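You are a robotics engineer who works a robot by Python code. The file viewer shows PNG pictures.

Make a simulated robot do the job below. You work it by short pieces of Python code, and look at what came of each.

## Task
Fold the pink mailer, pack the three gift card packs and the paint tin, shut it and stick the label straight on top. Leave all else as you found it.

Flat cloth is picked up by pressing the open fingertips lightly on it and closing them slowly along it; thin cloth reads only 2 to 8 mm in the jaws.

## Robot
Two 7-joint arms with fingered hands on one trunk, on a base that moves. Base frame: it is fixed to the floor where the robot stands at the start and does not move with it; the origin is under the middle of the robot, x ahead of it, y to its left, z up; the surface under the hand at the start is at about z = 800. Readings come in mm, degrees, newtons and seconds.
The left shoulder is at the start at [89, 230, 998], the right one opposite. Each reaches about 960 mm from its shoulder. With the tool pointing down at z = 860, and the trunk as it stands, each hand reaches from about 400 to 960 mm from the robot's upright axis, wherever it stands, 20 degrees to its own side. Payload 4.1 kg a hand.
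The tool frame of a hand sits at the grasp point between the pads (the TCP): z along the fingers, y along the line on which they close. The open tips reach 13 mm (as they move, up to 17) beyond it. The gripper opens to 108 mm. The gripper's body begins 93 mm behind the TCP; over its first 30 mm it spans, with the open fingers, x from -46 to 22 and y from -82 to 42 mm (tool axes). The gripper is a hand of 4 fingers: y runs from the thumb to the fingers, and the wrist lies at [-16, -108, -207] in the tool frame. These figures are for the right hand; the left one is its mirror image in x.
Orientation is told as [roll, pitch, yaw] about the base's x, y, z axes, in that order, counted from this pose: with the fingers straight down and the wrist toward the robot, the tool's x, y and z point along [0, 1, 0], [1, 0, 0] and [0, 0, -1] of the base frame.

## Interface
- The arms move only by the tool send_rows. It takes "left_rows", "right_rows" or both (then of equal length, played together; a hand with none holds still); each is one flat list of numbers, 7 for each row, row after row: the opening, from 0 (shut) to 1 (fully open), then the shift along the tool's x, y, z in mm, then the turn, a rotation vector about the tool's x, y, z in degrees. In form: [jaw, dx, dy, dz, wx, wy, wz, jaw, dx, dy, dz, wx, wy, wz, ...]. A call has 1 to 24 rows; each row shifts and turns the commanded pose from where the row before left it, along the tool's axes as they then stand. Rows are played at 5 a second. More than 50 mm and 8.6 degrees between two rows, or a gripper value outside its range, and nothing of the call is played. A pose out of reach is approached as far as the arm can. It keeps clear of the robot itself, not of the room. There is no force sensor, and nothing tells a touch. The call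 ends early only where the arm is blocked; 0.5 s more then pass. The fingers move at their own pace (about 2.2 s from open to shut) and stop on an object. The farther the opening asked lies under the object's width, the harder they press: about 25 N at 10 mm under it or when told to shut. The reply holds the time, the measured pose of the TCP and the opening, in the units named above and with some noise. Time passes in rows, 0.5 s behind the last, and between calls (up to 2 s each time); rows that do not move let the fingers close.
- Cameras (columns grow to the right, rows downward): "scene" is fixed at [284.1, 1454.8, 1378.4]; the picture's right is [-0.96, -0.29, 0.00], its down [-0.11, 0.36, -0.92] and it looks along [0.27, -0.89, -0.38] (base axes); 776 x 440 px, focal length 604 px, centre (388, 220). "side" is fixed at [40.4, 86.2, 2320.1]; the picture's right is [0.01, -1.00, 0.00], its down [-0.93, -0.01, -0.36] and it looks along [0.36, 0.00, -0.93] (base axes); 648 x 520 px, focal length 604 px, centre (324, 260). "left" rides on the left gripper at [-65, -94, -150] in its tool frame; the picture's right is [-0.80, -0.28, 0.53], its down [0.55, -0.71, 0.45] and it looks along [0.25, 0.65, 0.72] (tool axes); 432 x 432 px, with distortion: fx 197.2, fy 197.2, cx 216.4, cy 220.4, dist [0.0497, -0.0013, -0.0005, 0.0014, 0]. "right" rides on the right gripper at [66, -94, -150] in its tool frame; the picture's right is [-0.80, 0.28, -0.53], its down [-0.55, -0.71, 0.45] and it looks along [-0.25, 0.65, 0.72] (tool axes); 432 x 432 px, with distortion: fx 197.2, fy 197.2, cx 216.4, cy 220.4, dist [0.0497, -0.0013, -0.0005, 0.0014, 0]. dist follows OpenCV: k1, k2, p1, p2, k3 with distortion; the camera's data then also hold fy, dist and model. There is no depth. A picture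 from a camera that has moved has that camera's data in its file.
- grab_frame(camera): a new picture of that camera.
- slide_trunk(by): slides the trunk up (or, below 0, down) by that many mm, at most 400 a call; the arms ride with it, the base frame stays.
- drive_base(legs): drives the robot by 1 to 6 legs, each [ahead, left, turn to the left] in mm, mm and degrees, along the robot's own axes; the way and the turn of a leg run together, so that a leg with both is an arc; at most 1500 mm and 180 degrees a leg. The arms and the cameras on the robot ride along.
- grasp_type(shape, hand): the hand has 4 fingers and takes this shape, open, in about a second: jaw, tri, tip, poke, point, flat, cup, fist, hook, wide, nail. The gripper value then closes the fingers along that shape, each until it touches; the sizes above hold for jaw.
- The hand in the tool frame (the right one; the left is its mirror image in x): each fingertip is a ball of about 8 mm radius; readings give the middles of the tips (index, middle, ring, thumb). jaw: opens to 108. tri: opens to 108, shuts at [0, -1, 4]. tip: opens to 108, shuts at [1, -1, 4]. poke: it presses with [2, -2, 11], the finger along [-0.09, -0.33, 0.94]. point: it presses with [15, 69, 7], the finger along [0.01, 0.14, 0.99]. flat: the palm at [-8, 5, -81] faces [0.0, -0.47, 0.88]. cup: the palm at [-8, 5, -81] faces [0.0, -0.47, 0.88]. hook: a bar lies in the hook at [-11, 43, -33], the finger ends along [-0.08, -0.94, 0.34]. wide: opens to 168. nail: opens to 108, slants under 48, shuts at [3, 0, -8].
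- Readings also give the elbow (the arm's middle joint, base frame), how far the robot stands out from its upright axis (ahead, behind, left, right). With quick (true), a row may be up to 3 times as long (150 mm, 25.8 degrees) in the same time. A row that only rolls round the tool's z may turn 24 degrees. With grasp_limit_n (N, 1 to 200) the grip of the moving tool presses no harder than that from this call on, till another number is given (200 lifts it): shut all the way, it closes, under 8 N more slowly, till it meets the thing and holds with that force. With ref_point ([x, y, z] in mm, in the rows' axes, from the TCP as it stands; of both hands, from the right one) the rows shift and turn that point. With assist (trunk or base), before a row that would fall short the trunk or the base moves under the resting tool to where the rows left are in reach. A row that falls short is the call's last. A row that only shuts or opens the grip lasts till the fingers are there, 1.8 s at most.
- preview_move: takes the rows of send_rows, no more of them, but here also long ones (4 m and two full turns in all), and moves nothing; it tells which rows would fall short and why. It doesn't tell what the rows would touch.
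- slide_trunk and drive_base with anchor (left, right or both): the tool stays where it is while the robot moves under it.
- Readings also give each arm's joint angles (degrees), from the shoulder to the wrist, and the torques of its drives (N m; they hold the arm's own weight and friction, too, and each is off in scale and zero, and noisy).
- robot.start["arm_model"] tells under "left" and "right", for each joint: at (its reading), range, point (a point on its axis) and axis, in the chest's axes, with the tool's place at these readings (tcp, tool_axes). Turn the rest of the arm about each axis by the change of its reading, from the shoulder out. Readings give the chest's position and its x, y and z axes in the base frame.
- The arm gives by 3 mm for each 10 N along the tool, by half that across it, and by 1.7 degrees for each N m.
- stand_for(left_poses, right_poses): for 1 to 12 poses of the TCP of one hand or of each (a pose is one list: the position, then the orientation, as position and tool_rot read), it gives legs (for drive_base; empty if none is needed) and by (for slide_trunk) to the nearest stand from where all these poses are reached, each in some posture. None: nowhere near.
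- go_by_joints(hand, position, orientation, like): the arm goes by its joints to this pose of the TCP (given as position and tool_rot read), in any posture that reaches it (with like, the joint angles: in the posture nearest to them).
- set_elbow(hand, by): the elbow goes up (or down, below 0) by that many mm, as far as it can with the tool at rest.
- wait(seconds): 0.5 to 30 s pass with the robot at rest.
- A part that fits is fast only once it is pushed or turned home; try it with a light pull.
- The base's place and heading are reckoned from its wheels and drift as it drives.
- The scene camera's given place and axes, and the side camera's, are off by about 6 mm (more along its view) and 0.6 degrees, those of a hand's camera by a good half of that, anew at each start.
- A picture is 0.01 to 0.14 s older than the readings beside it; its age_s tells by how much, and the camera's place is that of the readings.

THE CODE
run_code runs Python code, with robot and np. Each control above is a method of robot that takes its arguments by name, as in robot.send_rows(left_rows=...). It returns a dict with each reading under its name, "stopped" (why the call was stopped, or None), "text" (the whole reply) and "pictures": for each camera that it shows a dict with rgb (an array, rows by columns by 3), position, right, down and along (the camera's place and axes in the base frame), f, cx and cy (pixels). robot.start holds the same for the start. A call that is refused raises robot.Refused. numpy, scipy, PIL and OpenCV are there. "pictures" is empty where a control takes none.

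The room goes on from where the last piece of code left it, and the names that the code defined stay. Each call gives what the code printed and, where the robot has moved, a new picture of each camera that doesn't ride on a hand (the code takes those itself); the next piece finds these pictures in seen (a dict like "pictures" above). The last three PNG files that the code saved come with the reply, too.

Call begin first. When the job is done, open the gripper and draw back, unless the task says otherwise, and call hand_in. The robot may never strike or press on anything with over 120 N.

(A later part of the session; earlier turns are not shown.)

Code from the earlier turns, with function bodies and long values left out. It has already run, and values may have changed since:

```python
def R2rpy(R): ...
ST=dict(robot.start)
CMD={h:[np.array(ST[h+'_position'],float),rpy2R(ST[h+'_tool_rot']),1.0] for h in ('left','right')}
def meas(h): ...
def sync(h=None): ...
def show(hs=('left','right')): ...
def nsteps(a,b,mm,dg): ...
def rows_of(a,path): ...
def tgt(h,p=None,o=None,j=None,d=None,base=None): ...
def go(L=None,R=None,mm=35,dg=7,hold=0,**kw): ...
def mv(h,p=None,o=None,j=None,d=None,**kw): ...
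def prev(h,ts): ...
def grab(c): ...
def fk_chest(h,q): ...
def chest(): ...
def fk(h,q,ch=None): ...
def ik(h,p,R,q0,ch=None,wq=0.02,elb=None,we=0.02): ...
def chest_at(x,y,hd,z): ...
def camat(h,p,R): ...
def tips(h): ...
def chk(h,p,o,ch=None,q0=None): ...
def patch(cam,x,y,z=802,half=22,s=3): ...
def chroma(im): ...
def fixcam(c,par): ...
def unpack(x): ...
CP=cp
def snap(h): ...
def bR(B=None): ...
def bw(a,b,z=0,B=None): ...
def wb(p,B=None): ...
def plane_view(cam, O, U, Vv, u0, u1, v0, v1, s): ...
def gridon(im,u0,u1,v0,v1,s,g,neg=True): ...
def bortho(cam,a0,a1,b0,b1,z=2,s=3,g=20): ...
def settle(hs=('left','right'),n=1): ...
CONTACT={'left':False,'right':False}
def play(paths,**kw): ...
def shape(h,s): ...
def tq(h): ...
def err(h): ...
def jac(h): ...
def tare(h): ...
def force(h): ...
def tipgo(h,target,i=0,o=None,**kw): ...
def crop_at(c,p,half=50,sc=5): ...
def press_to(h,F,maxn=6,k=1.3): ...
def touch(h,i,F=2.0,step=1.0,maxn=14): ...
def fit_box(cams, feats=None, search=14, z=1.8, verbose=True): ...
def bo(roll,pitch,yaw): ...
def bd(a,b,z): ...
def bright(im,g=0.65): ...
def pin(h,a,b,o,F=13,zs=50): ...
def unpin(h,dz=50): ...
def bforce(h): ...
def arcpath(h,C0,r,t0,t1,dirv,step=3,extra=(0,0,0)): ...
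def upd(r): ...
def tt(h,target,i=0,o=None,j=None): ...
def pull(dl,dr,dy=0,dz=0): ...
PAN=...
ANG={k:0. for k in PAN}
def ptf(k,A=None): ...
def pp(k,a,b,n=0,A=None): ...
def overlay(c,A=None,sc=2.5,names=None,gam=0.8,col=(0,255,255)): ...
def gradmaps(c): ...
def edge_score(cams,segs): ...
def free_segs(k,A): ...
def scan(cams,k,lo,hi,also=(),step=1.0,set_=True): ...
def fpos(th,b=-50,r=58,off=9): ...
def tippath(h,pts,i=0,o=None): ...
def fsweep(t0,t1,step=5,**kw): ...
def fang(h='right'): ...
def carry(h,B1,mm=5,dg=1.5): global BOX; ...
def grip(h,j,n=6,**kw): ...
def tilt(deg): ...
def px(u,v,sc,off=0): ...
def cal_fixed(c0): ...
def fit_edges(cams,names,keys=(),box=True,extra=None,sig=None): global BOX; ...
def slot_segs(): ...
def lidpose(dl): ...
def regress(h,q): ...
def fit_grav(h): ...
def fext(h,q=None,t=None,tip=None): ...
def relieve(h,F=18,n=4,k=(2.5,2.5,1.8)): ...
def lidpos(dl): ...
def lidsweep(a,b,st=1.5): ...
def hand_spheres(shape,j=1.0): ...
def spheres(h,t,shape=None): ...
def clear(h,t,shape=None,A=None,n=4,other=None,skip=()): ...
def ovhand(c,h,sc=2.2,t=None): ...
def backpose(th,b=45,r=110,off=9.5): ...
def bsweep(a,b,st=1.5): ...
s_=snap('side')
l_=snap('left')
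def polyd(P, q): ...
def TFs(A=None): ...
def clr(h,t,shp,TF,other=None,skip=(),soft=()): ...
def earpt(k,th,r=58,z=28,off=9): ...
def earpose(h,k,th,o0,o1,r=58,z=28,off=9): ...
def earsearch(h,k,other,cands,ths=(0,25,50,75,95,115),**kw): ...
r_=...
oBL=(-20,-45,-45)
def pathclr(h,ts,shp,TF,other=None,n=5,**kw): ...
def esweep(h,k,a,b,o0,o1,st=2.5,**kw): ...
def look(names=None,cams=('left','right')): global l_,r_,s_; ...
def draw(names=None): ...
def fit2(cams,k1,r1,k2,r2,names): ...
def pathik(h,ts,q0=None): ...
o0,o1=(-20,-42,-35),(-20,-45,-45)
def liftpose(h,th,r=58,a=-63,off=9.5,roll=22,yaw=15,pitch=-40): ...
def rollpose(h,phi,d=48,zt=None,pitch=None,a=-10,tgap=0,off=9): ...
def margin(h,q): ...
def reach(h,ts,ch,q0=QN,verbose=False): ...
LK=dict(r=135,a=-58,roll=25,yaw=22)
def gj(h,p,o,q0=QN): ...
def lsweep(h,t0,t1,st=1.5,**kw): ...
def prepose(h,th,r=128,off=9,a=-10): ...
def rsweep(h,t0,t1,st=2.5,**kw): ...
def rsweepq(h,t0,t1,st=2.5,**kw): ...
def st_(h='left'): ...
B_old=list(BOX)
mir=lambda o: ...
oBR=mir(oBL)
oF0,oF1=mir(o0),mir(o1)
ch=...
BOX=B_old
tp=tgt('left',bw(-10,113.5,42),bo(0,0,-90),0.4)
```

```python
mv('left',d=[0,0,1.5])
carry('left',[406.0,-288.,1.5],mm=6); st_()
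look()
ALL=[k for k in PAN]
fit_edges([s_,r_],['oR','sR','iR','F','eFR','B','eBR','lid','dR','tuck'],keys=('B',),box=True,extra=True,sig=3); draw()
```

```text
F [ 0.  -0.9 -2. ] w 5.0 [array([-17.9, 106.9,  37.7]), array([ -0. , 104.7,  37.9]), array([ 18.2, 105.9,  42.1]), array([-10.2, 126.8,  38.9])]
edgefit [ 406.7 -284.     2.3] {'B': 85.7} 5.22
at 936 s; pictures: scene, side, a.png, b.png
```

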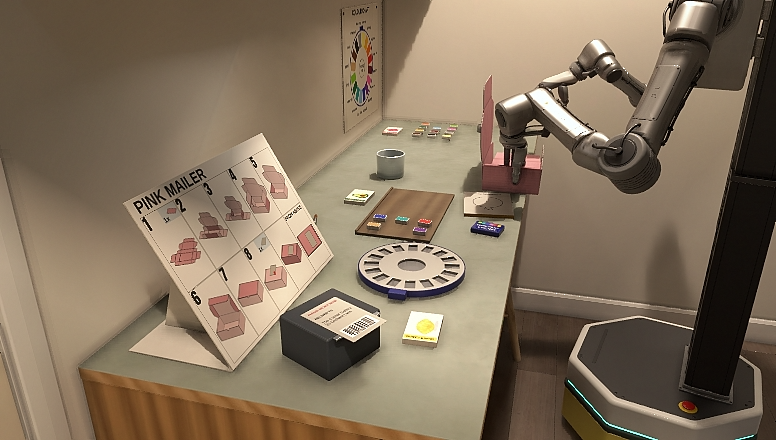

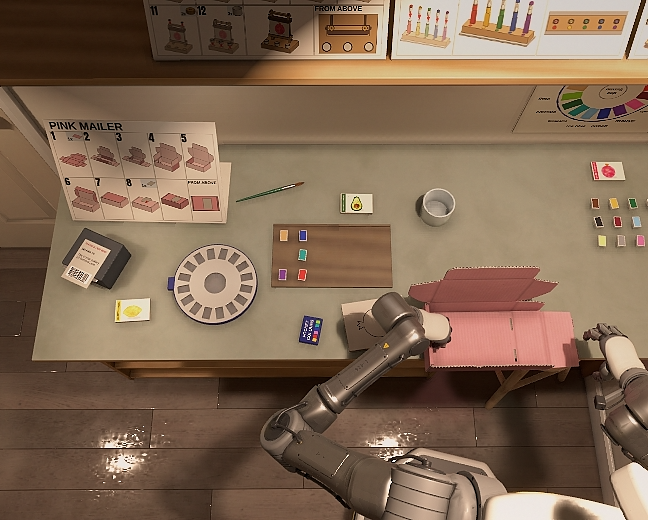

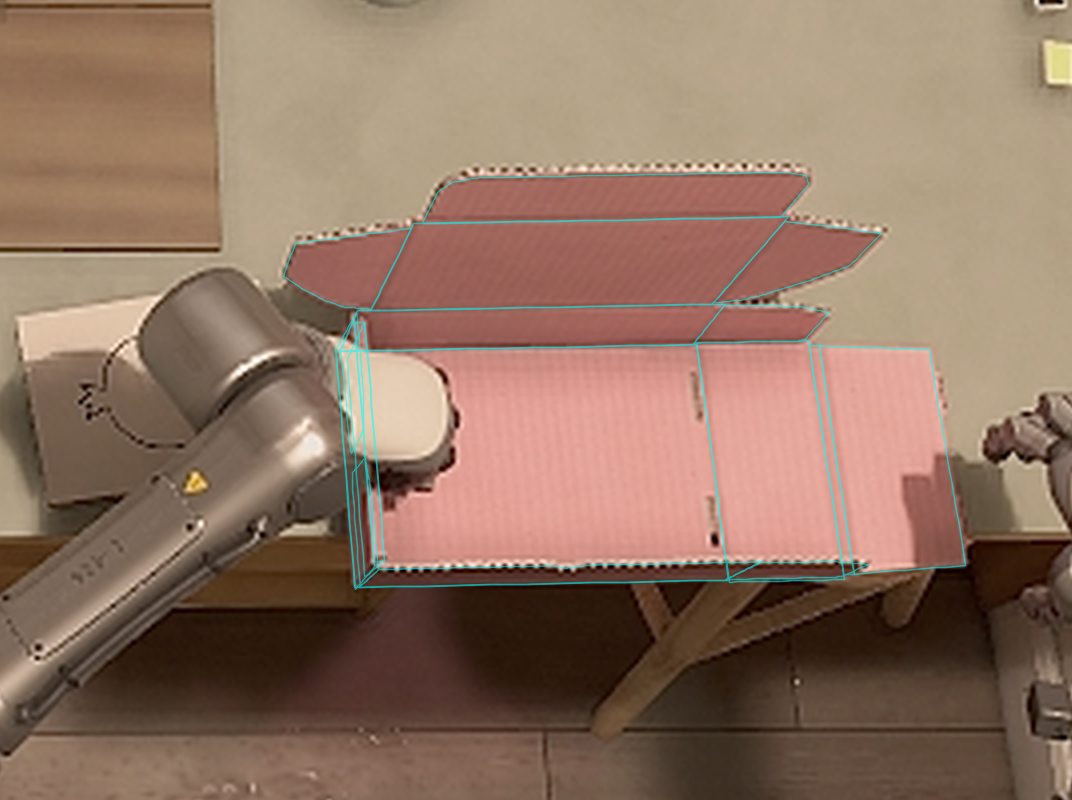

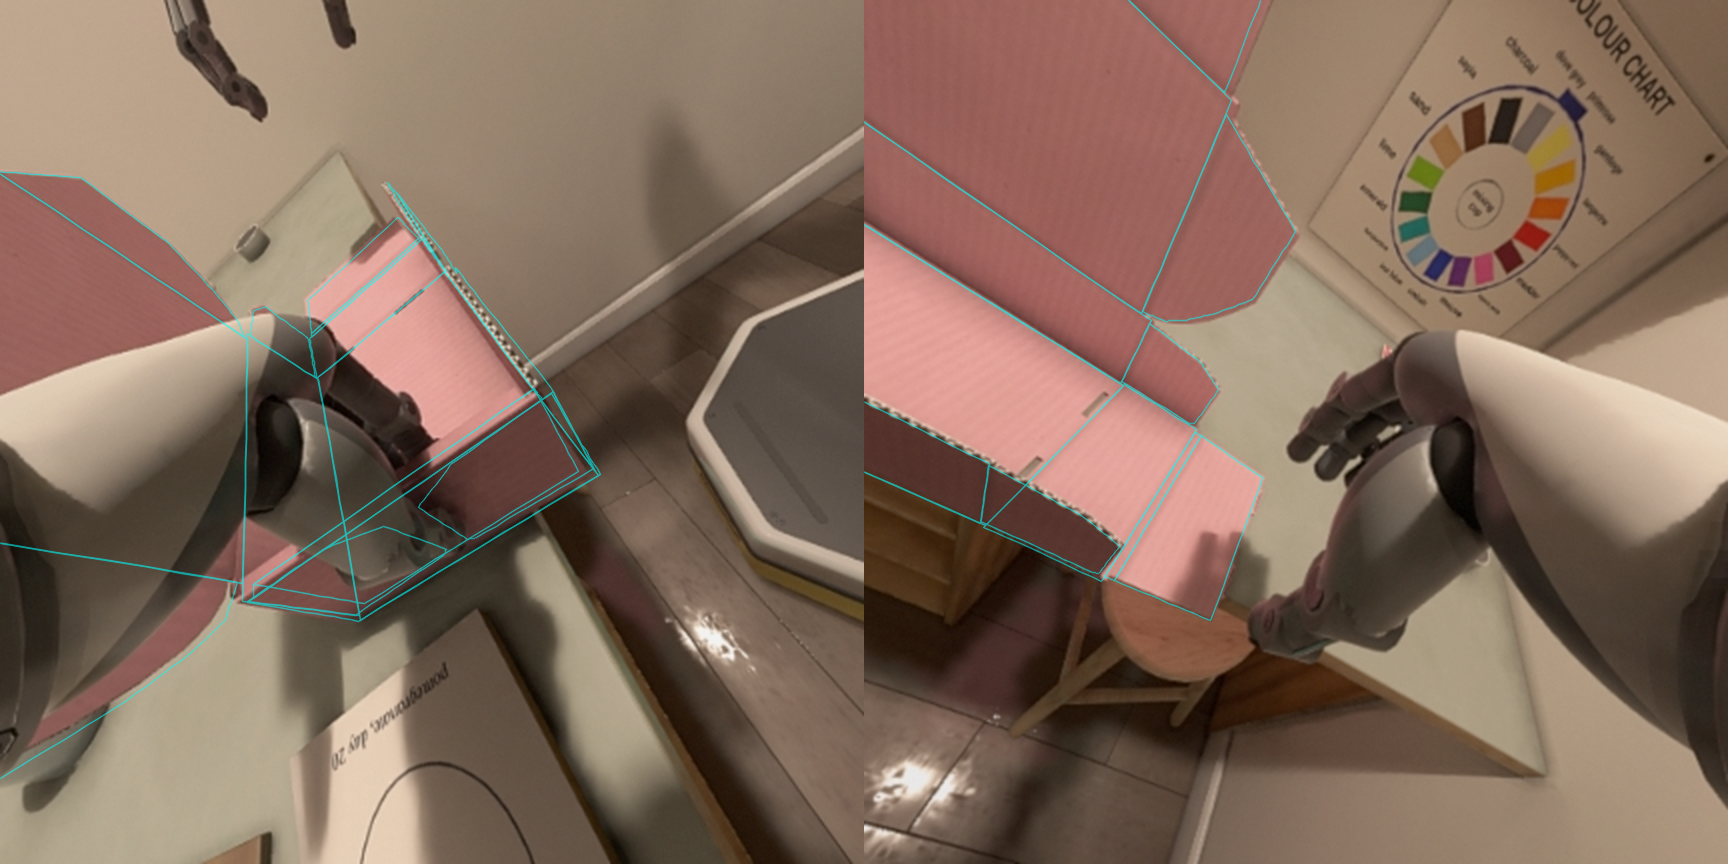

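```python
carry('left',[405.5,-288.,0.3],mm=2,dg=0.6)
mv('left',j=0.35,hold=3); mv('left',d=bd(0,-3,90),mm=15)
mv('left',bw(-30,120,170),bo(0,-10,-45))
look(); fit_edges([s_,r_,l_],ALL,keys=('B',),box=True,extra=None,sig=2); draw(); show()
```

```text
edgefit [ 407.5 -287.7    0.8] {'B': 86.2} 4.91
left [373.5, -168.7, 971.3] [0.0, -9.6, -44.4] w 37.1 err [-1.4 -0.5  1.3] elb [224.7, 258.4, 1257.7] q [37.2, 82.0, -82.8, 144.3, -3.3, -44.2, 77.5]
right [343.7, -531.8, 945.2] [-0.1, -7.8, 1.5] w 72.3 err [-1.8  0.1  0.2] elb [-27.5, -735.9, 973.1] q [10.2, 33.0, -42.2, 138.6, 1.6, -86.3, 43.9]
t 942.8 stopped None base [-95.7, -284.6, -12.0] chest [-92.4, -286.0, 1297.8] out [554.0, 289.0, 674.0, 508.0]
at 943 s; pictures: scene, side, a.png, b.png
```

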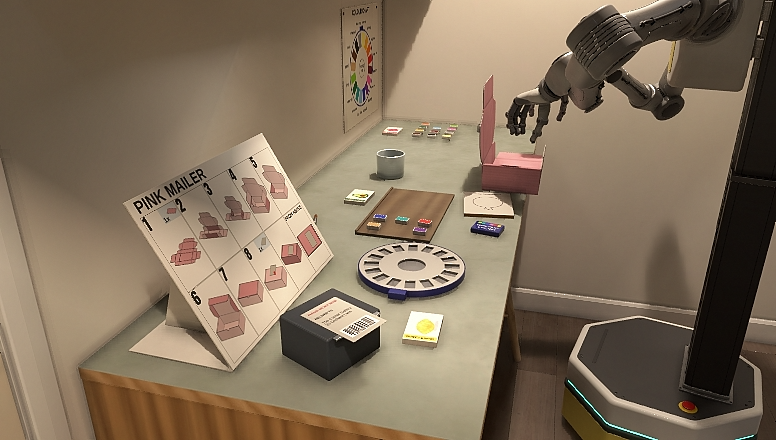

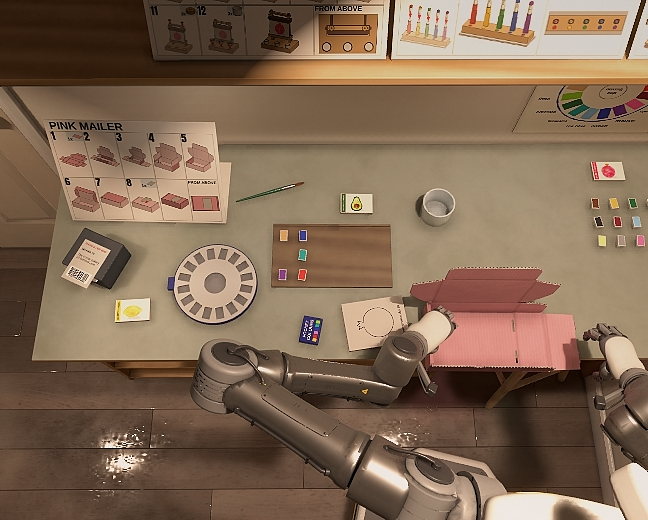

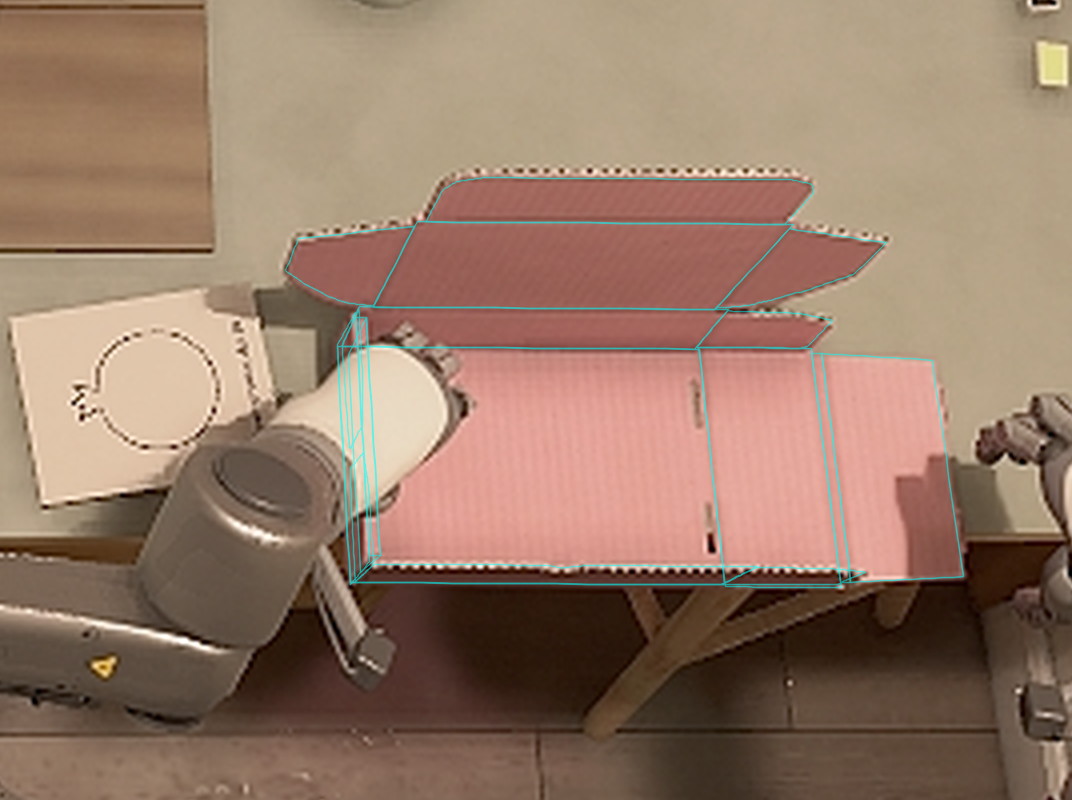

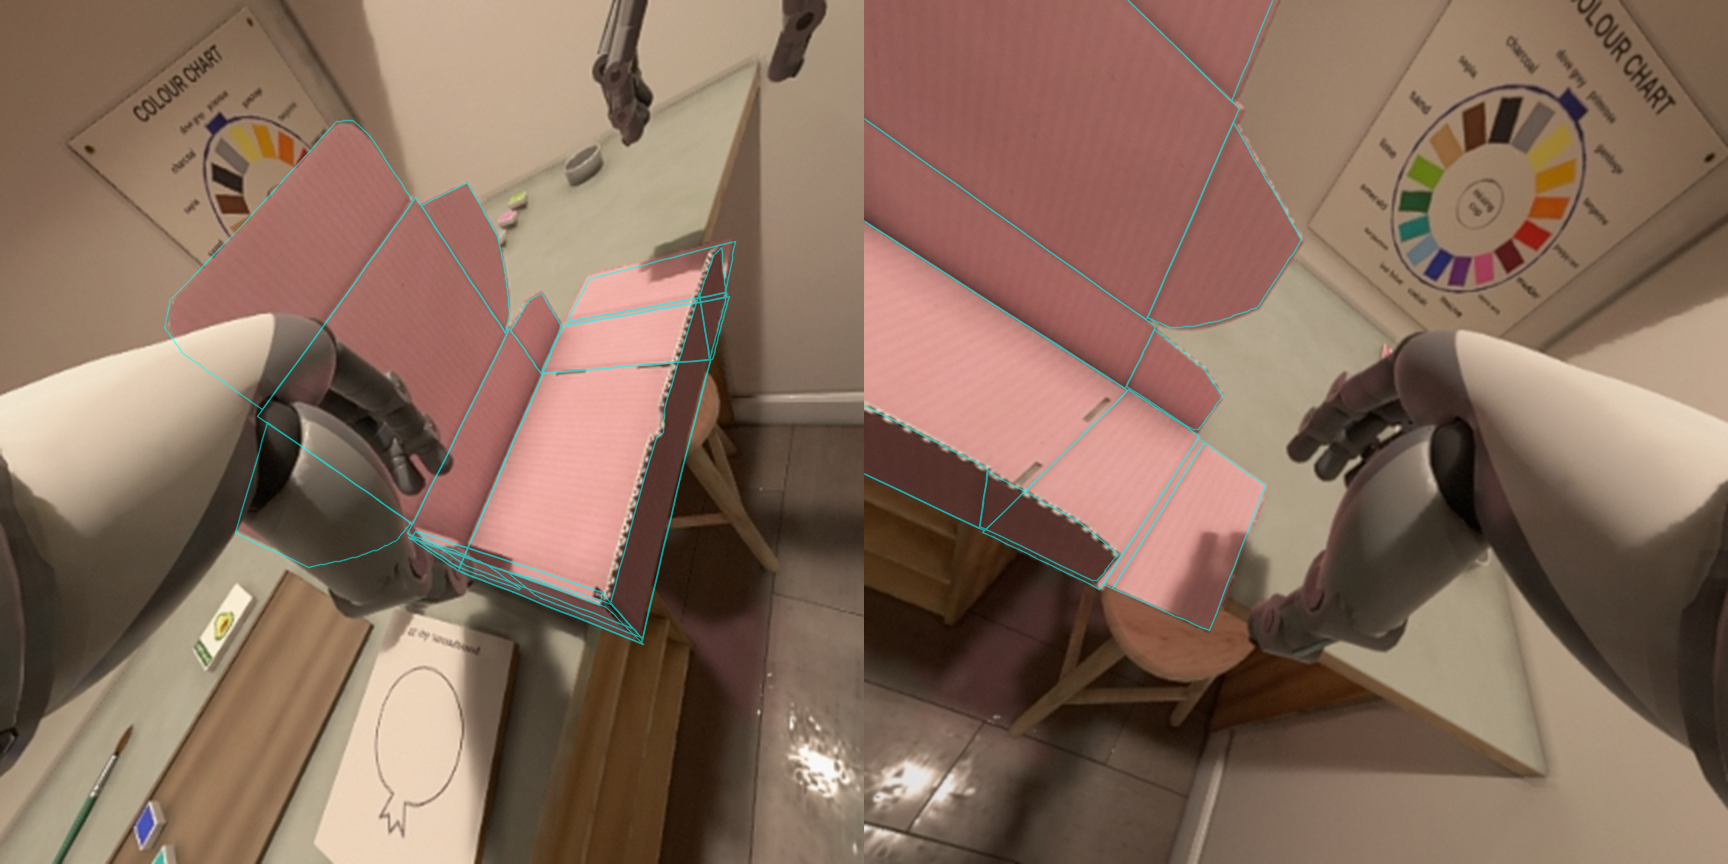

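```python
def drive_to(x,y,hd,**kw):
    bx,by,bh=ST['robot x, y, heading']; c,s=np.cos(np.radians(bh)),np.sin(np.radians(bh))
    dx,dy=x-bx,y-by
    legs=[[float(c*dx+s*dy),float(-s*dx+c*dy),0.]]
    if abs(hd-bh)>0.5: legs.append([0.,0.,float(hd-bh)])
    r=upd(robot.drive_base(legs=legs,**kw))
    for h in ('left','right'):
        j=CMD[h][2]; sync(h); CMD[h][2]=j
    print('drive',r['stopped'],ST['robot x, y, heading'])
mv('right',d=[0,0,30])
drive_to(-125,-360,-2); show()
```

```text
drive None [-129.3, -361.9, -2.3]
left [318.2, -164.7, 970.1] [-0.1, -9.4, -34.5] w 37.1 err [0. 0. 0.] elb [99.0, 231.6, 1256.8] q [37.2, 82.0, -82.7, 144.2, -2.9, -44.0, 77.2]
right [351.2, -529.2, 977.0] [-0.1, -8.4, 11.2] w 72.3 err [0. 0. 0.] elb [40.1, -792.8, 980.0] q [13.1, 32.8, -40.6, 141.7, 4.2, -91.3, 44.1]
t 945.5 stopped None base [-129.3, -361.9, -2.3] chest [-123.8, -360.3, 1297.5] out [555.0, 289.0, 674.0, 505.0]
at 945 s; pictures: scene, side
```

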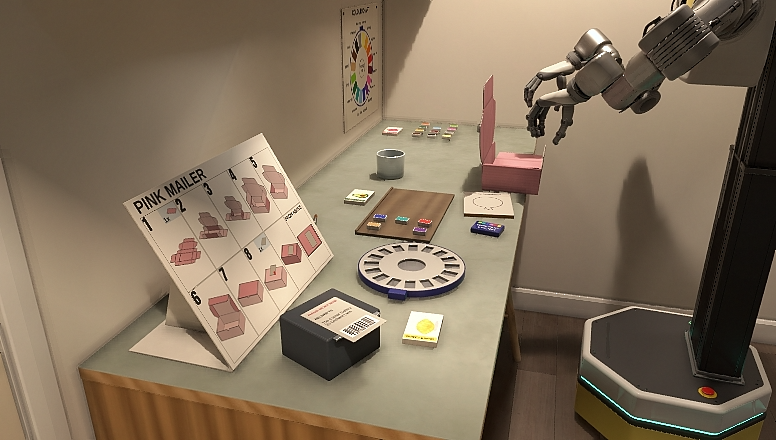

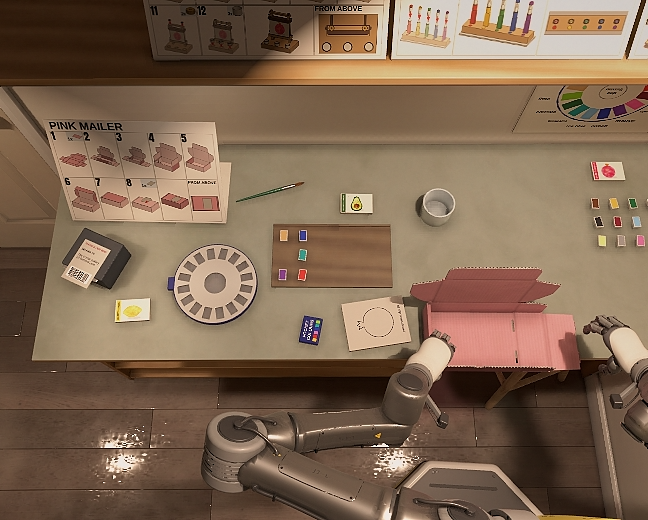

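```python
def elbow(h,by):
    r=upd(robot.set_elbow(hand=h,by=by)); print(h,'elbow',ST[h+'_elbow'],ST[h+'_joint angles'])
mv('left',bw(-30,60,150),bo(0,-8,-10))
elbow('left',-300); elbow('right',-50)
look()
print(CP)
B0=list(BOX)
fit_edges([s_],ALL,box=True,sig=2); Bs=list(BOX)
BOX=list(B0); fit_edges([l_],ALL,box=True,sig=3); Bl=list(BOX)
BOX=list(B0); fit_edges([r_],ALL,box=True,sig=3); Br=list(BOX)
fit_edges([l_,r_],ALL,keys=('B','F','lid'),box=True,sig=2); draw()
```

```text
left elbow [1.7, -118.6, 914.8] [2.8, 3.2, -24.9, 133.7, -10.0, -91.8, 15.9]
right elbow [3.7, -688.5, 930.9] [6.6, 15.1, -29.1, 140.4, -0.1, -95.6, 23.5]
{'left': array([-0.7,  4.5,  0.6, -0.3,  0.2, -0.1]), 'right': array([-0.2, -0.1,  0.2,  0. , -0.1,  0.2]), 'side': array([ 0. ,  0. , -8.3, -0.1, -0.1, -0.7])}
edgefit [ 406.6 -285.     0.7] {} 6.76
edgefit [ 406.3 -289.8    0.8] {} 4.19
edgefit [ 405.4 -292.7    1. ] {} 4.46
edgefit [ 407.1 -292.     0.8] {'B': 88.4, 'F': 89.2, 'lid': -0.1} 4.49
at 950 s; pictures: scene, side, a.png, b.png
```

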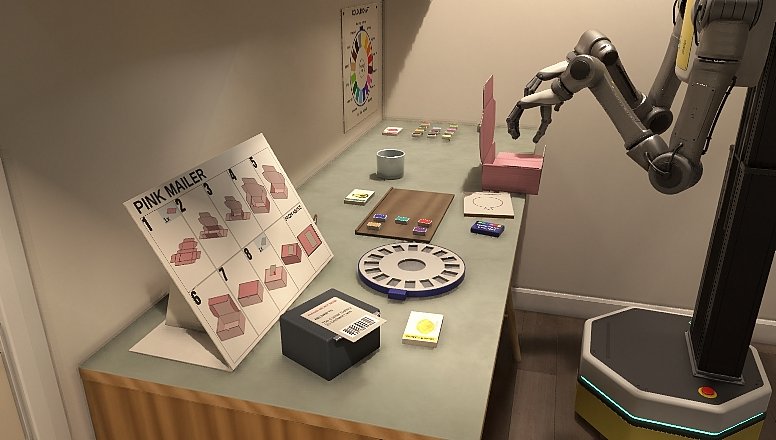

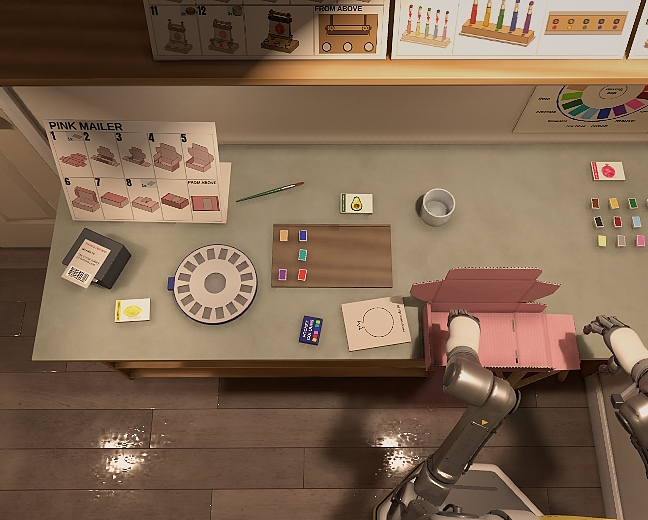

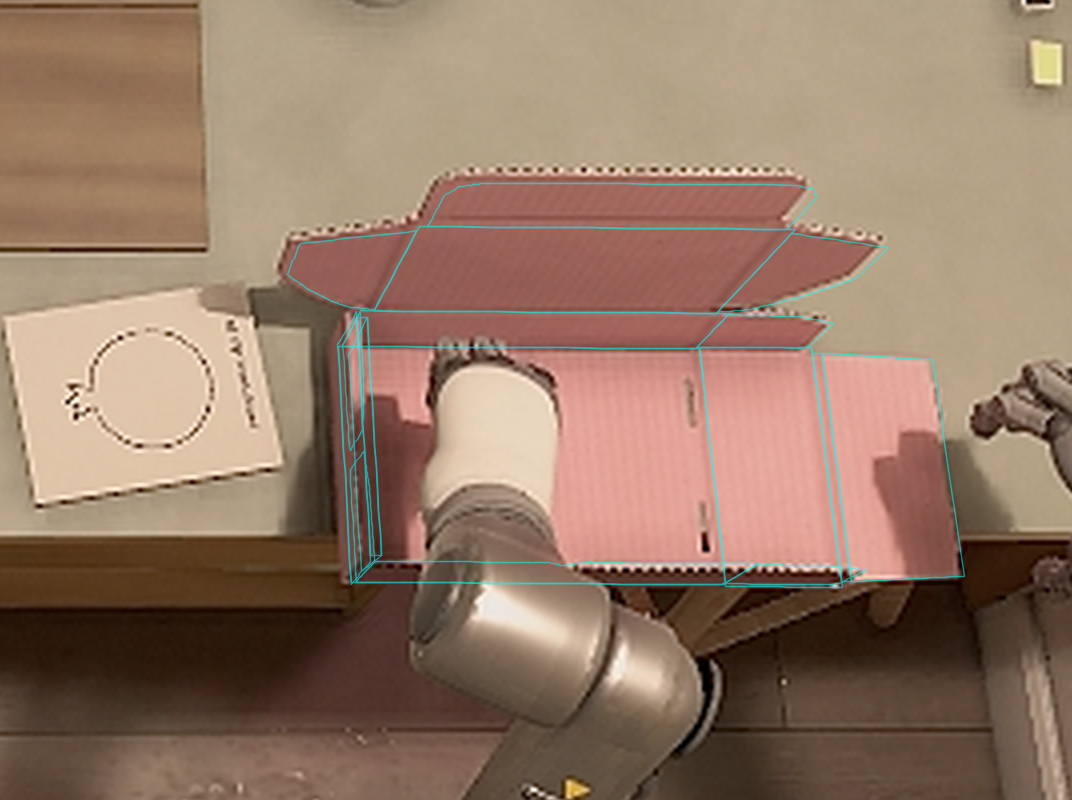

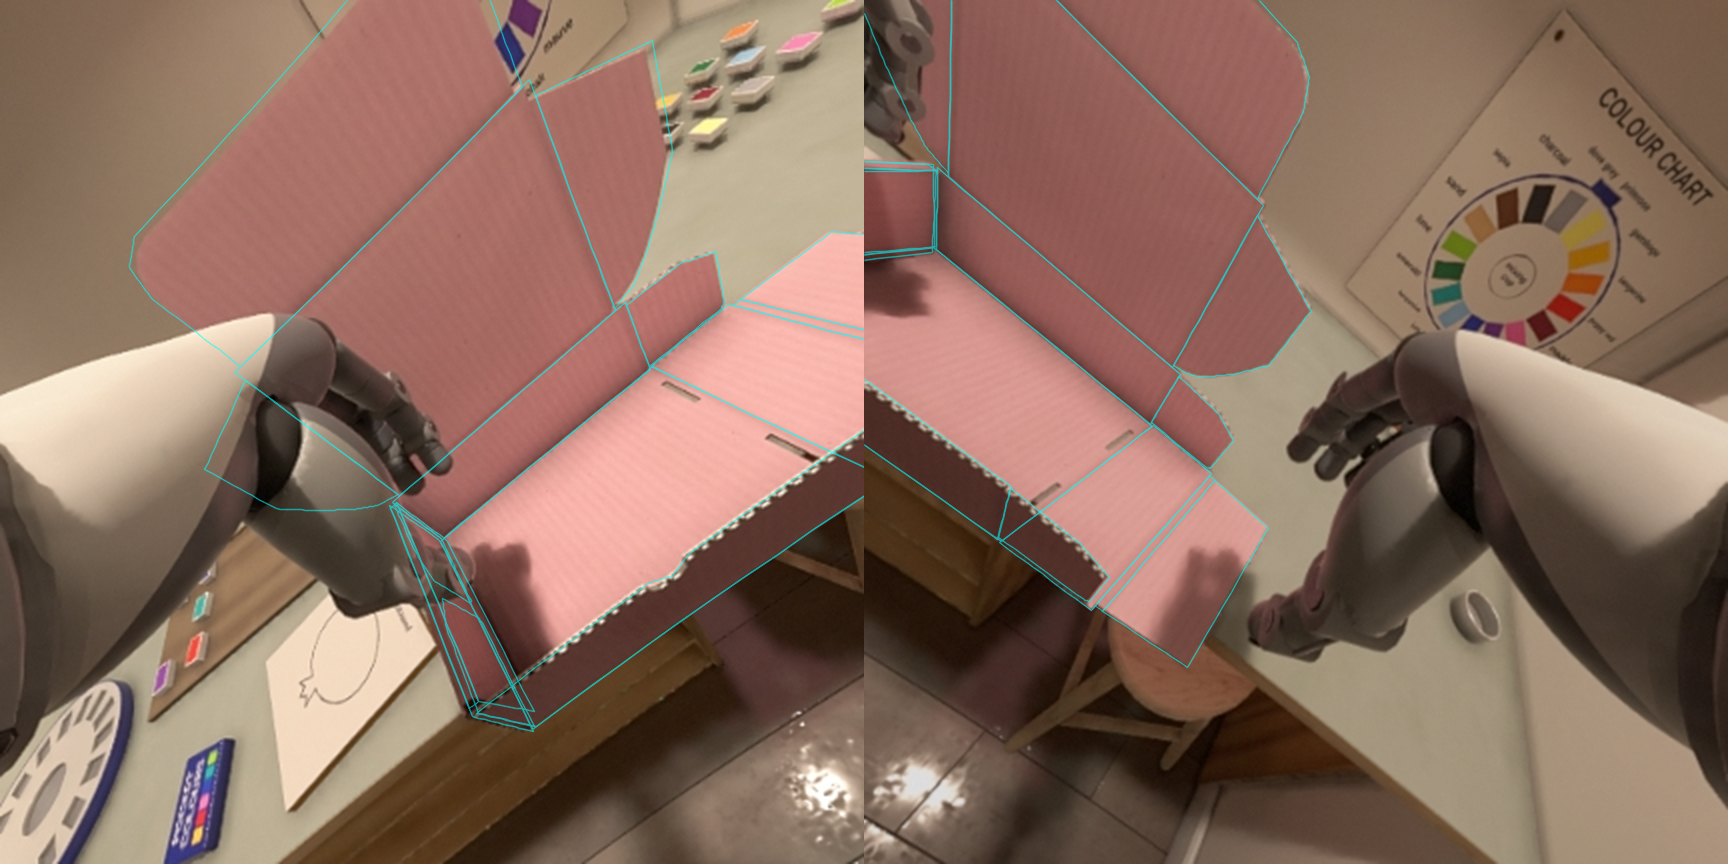

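```python
SIDEOFF=np.array([-0.5,-6.3,0.])
_snap0=snap
def snap(h):
    c=_snap0(h)
    if h in('side','scene'): c['position']=np.array(c['position'])+SIDEOFF
    return c
BOX=[406.2,-291.4,0.8]; ANG['B']=86.5; ANG['lid']=1.5; ANG['F']=89
grip('left',0.66,grasp_limit_n=200)
tp=tgt('left',bw(-45,-40,16),bo(0,-8,0),0.66)
go(L=tgt('left',base=tp,d=[0,0,100])); go(L=tgt('left',base=tp,d=[0,0,100]))
print([np.round(wb(p),1) for p in tips('left')])
go(L=tgt('left',base=tp,d=bd(-2,0,5)),mm=15); go(L=tp); go(L=tp)
print([np.round(wb(p),1) for p in tips('left')]); tare('left'); CONTACT['left']=True
for k in range(7):
    mv('left',d=[0,0,-2.2]); f=fext('left',tip=1)
    if f[2]>13: break
st_(); show()
```

```text
[array([ -1.3, -49.2, 118. ]), array([ -0.3, -29.9, 116.3]), array([  0.3, -11.1, 121.6]), array([-86. , -34.1, 106.5])]
[array([ -1.7, -48.9,  19.2]), array([ -0.7, -29.7,  17.6]), array([ -0.2, -10.8,  22.9]), array([-86.3, -33.9,   7.5])]
F [-1.7  1.9 16.2] w 71.5 [array([ -1.5, -52.2,  10.7]), array([ -0.9, -32.9,  12.1]), array([ -0.1, -14.1,  14.4]), array([-85.9, -37.3,  -2.5])]
left [362.8, -334.5, 807.5] [-0.2, -9.3, 0.7] w 71.5 err [ 1.  -2.5  6.9] elb [20.1, -56.7, 924.3] q [6.7, 14.4, -55.5, 108.7, -27.5, -78.1, 63.7]
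right [351.8, -530.5, 975.8] [0.0, -8.4, 11.3] w 72.3 err [ 0.6 -1.3 -1.2] elb [3.7, -688.5, 930.9] q [6.7, 15.2, -29.4, 140.3, -0.3, -95.6, 23.6]
t 960.3 stopped None base [-129.3, -361.9, -2.3] chest [-125.3, -362.1, 1297.9] out [556.0, 289.0, 379.0, 400.0]
at 960 s; pictures: scene, side
```

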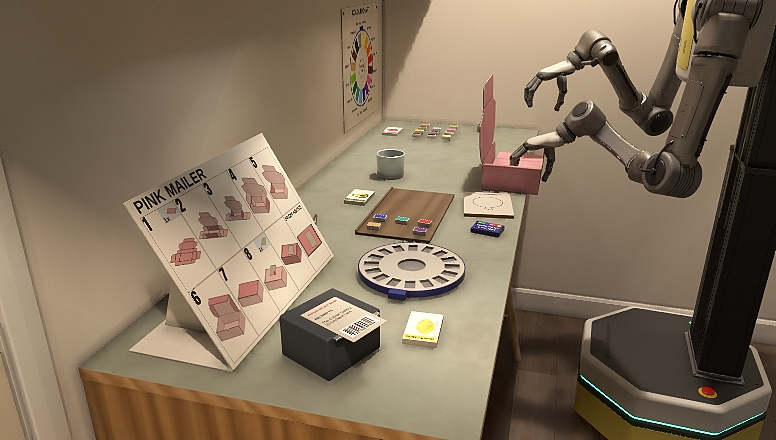

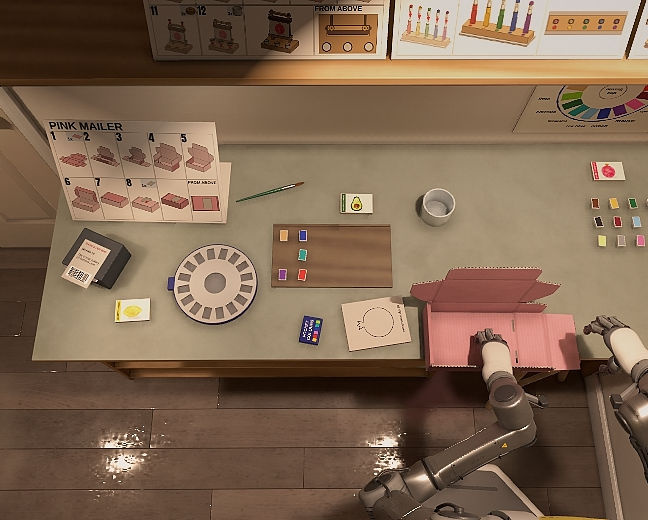

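```python
PINZL=CMD['left'][0][2]
oth=spheres('left',[*meas('left'),0.66])
shape('right','poke')
t1,_=earpose('right','eBR',0,oBR,oBR,r=125,z=70,off=20)
t2,_=earpose('right','eBR',0,oBR,oBR,r=100,z=32,off=18)
t3,_=earpose('right','eBR',0,oBR,oBR,r=58,z=28,off=18)
t0=tgt('right',bw(30,-250,140),bo(10,-25,30))
print(pathclr('right',[CMD['right'],t0,t1,t2,t3],'poke',TFs(),oth))
print(pathik('right',[t0,t1,t2,t3]))
go(R=t0); show(); go(R=t1); show()
```

```text
[(83, 'dR', 'mPIP'), (50, 'eBR', 'iT'), (22, 'iR', 'tIP'), (4, 'eBR', 'iDIP')]
[([6, 22, -13, 123, 42, -59, -4], 0.0, [-1, -743, 948]), ([19, 12, 9, 81, 89, -71, -62], 0.0, [91, -684, 957]), ([19, 9, 8, 76, 89, -69, -67], 0.0, [90, -666, 953]), ([18, 6, 6, 78, 86, -66, -67], 0.0, [86, -643, 948])]
left [362.8, -333.9, 807.8] [-0.1, -9.6, 0.6] w 72.1 err [ 1.  -1.9  7.2] elb [19.6, -63.6, 925.3] q [6.7, 14.4, -55.6, 108.8, -27.8, -78.2, 63.8]
right [438.7, -542.6, 941.1] [9.6, -25.2, 30.8] w 0.0 err [-1.  -1.6  1.1] elb [-1.2, -768.8, 958.6] q [5.9, 26.9, -16.3, 124.0, 40.6, -55.8, 0.7]
t 964.2 stopped None base [-129.3, -361.9, -2.3] chest [-125.4, -362.5, 1297.9] out [615.0, 289.0, 379.0, 479.0]
left [363.3, -333.9, 808.1] [0.0, -9.8, 0.8] w 71.6 err [ 1.5 -1.9  7.5] elb [19.6, -63.6, 925.3] q [6.6, 14.4, -55.6, 108.9, -28.0, -78.3, 63.8]
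right [515.0, -532.3, 872.0] [20.6, -45.2, 45.5] w 0.0 err [1.7 1.9 0.1] elb [94.0, -764.1, 984.9] q [19.6, 26.7, -10.3, 81.3, 108.0, -54.5, -63.9]
t 965.7 stopped None base [-129.3, -361.9, -2.3] chest [-124.1, -361.9, 1297.4] out [695.0, 289.0, 379.0, 471.0]
at 966 s; pictures: scene, side
```

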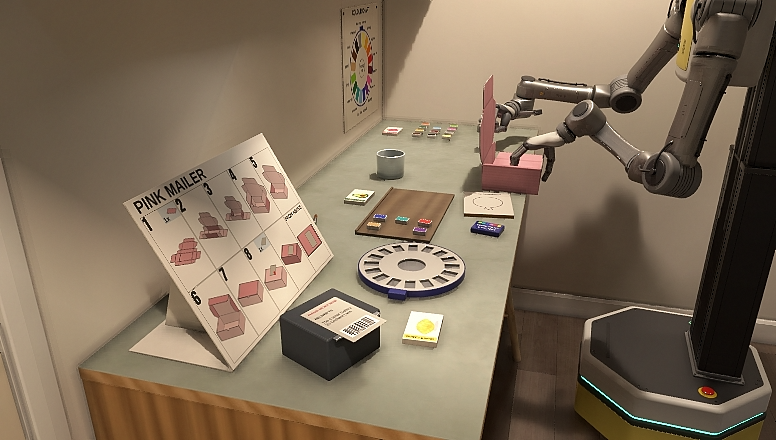

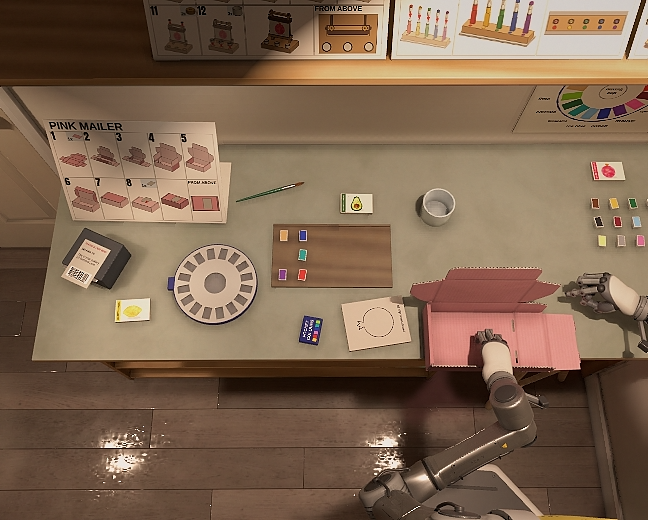

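```python
_play0=play
def play(paths,**kw):
    if 'right' not in paths: return _play0(paths,**kw)
    n=max(len(v) for v in paths.values())
    paths={h:list(v)+[v[-1]]*(n-len(v)) for h,v in paths.items()}
    i=0
    while i<n:
        m=24 if ST['right_elbow'][1]>-680 else 8
        ok=_play0({h:v[i:i+m] for h,v in paths.items()},**kw); i+=m
        if not ok: return False
        if ST['right_elbow'][1]<-785: elbow('right',-35)
    return True
elbow('right',-30)
go(R=t2,mm=15); go(R=t3,mm=10); go(R=t3)
go(R=earpose('right','eBR',0,oBR,oBR)[0],mm=4)
esweep('right','eBR',0,110,oBR,oBR,st=2.3)
show(); ANG['eBR']=110
look(); scan([s_,l_,r_],'eBR',98,125); draw()
```

```text
right elbow [87.7, -711.6, 960.8] [18.5, 16.1, 3.4, 81.9, 93.9, -66.0, -61.1]
left [363.1, -333.7, 808.0] [0.0, -9.7, 0.7] w 71.9 err [ 1.3 -1.7  7.4] elb [21.1, -58.2, 926.9] q [6.7, 14.4, -55.6, 108.8, -27.9, -78.2, 63.8]
right [430.0, -398.6, 835.8] [20.2, -44.9, 45.4] w 0.0 err [-1.4  0.3  1.1] elb [10.2, -685.1, 929.2] q [7.0, 13.8, -16.8, 97.4, 87.4, -46.1, -56.2]
t 983.0 stopped None base [-129.3, -361.9, -2.3] chest [-123.9, -363.5, 1298.4] out [604.0, 289.0, 379.0, 391.0]
eBR [(106.0, 7.22)]
at 983 s; pictures: scene, side, a.png, b.png
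```

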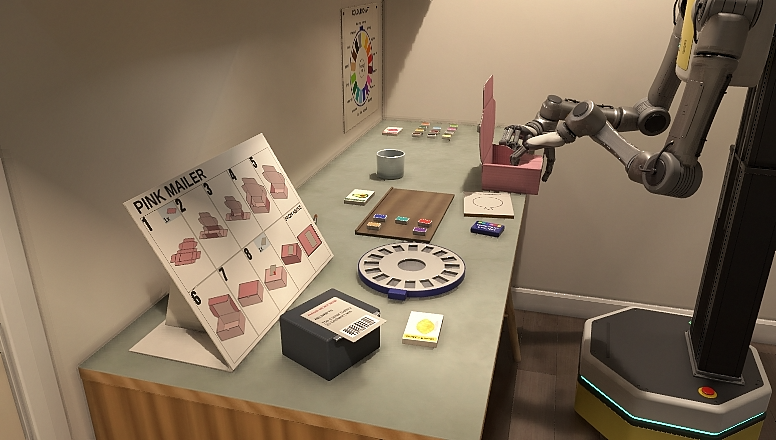

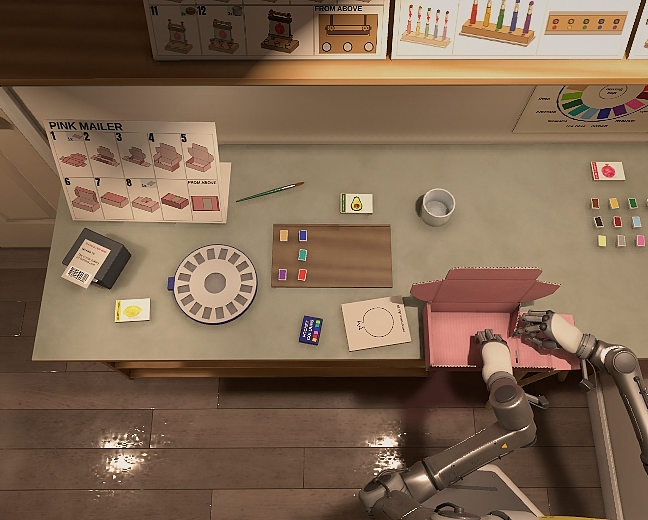

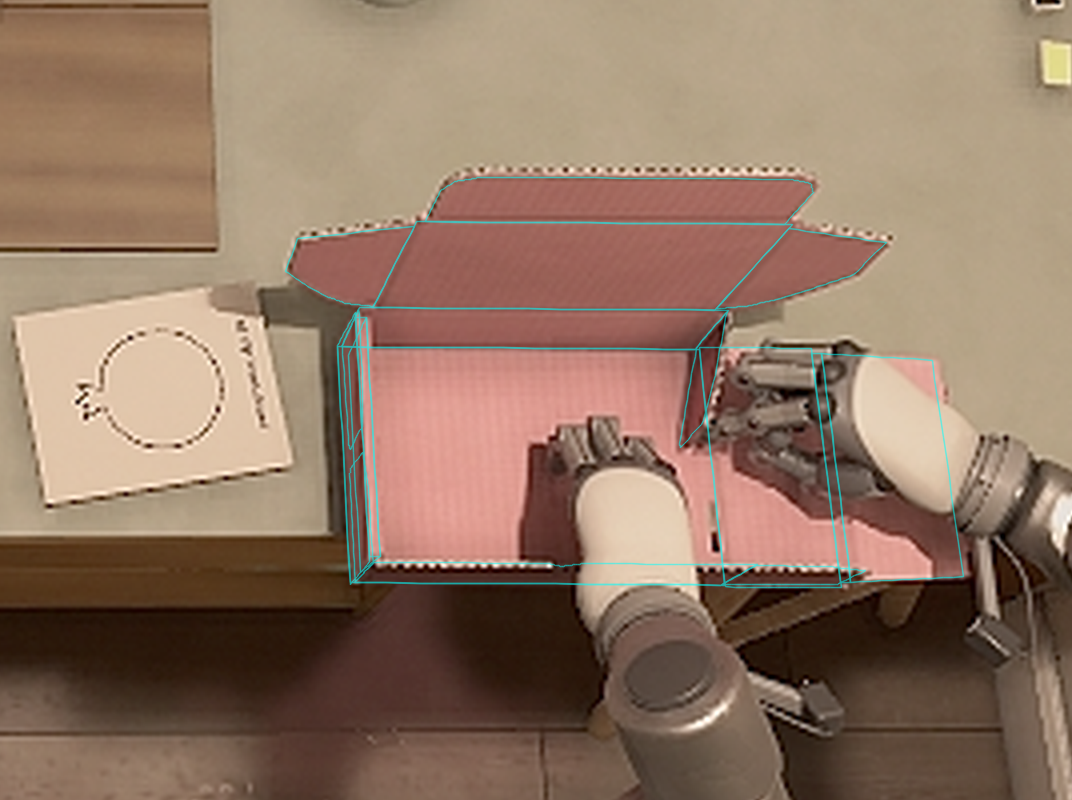

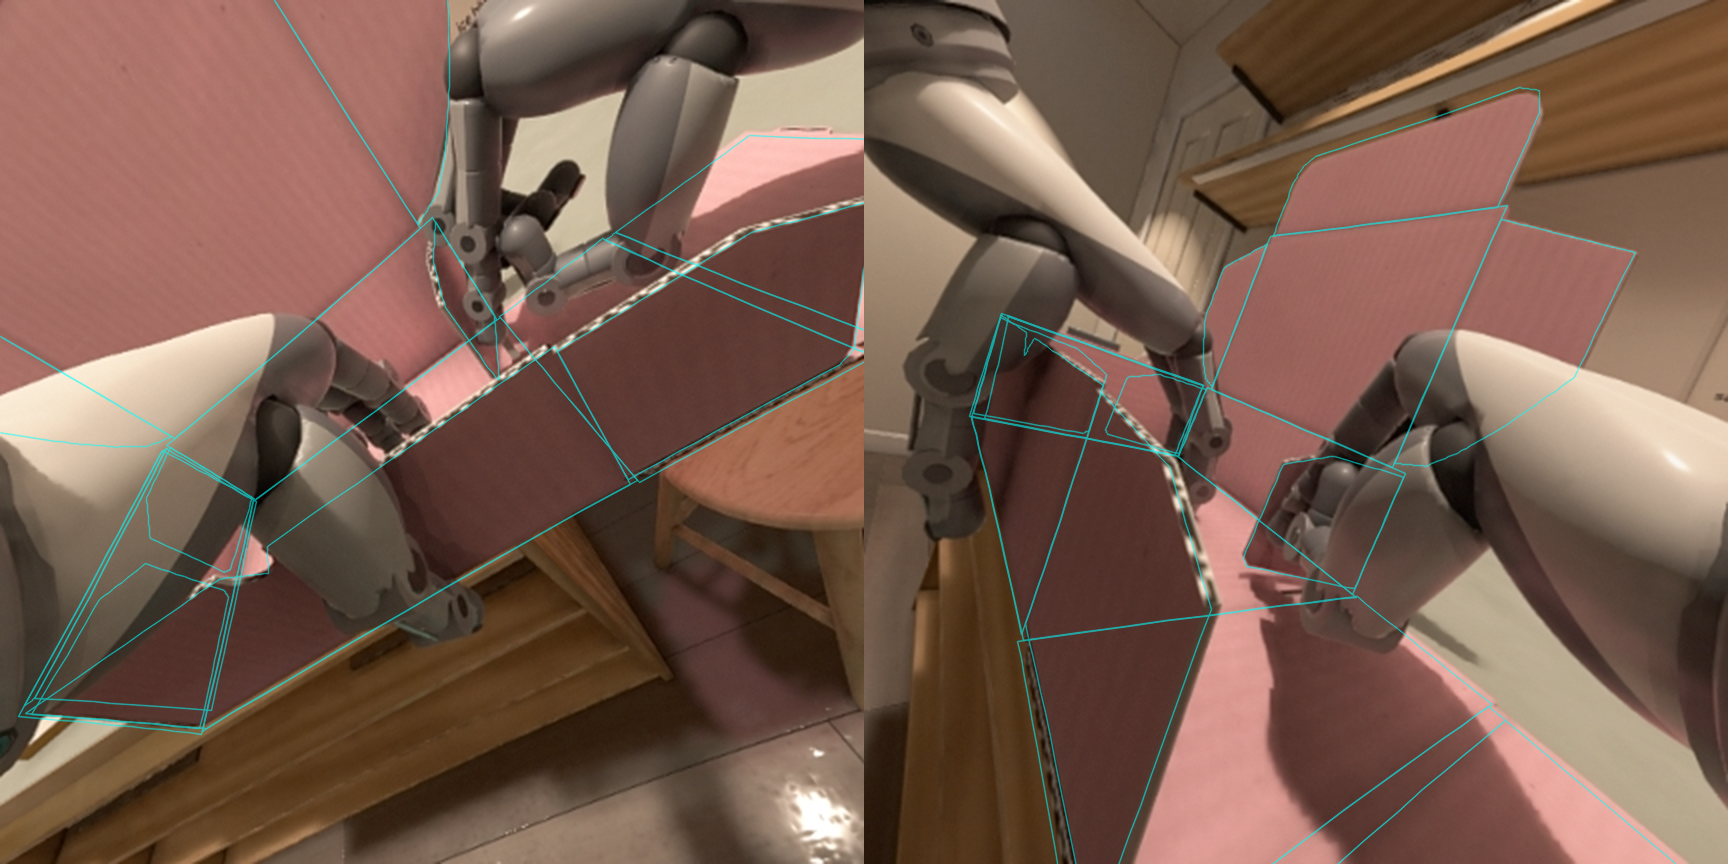

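```python
esweep('right','eBR',110,119,oBR,oBR,st=2)
look(); scan([s_,l_,r_],'eBR',108,124)
upd(robot.wait(seconds=18))
esweep('right','eBR',119,70,oBR,oBR,st=4)
go(R=earpose('right','eBR',70,oBR,oBR,off=40,z=50)[0])
look(); scan([s_,l_,r_],'eBR',78,100); draw(); show()
```

```text
eBR [(118.0, 6.96), (113.0, 5.69)]
eBR [(93.0, 8.51)]
left [363.1, -334.0, 807.9] [0.0, -9.7, 0.7] w 72.2 err [ 1.3 -2.   7.3] elb [21.1, -57.8, 925.2] q [6.7, 14.5, -55.6, 108.8, -27.8, -78.2, 63.8]
right [451.4, -466.4, 857.7] [20.2, -44.9, 45.8] w 0.0 err [0.9 1.1 2.1] elb [25.9, -723.6, 943.6] q [9.4, 19.5, -11.1, 95.9, 94.5, -51.2, -57.0]
t 1006.7 stopped None base [-129.3, -361.9, -2.3] chest [-123.7, -363.9, 1298.4] out [628.0, 289.0, 379.0, 431.0]
at 1007 s; pictures: scene, side, a.png, b.png
```

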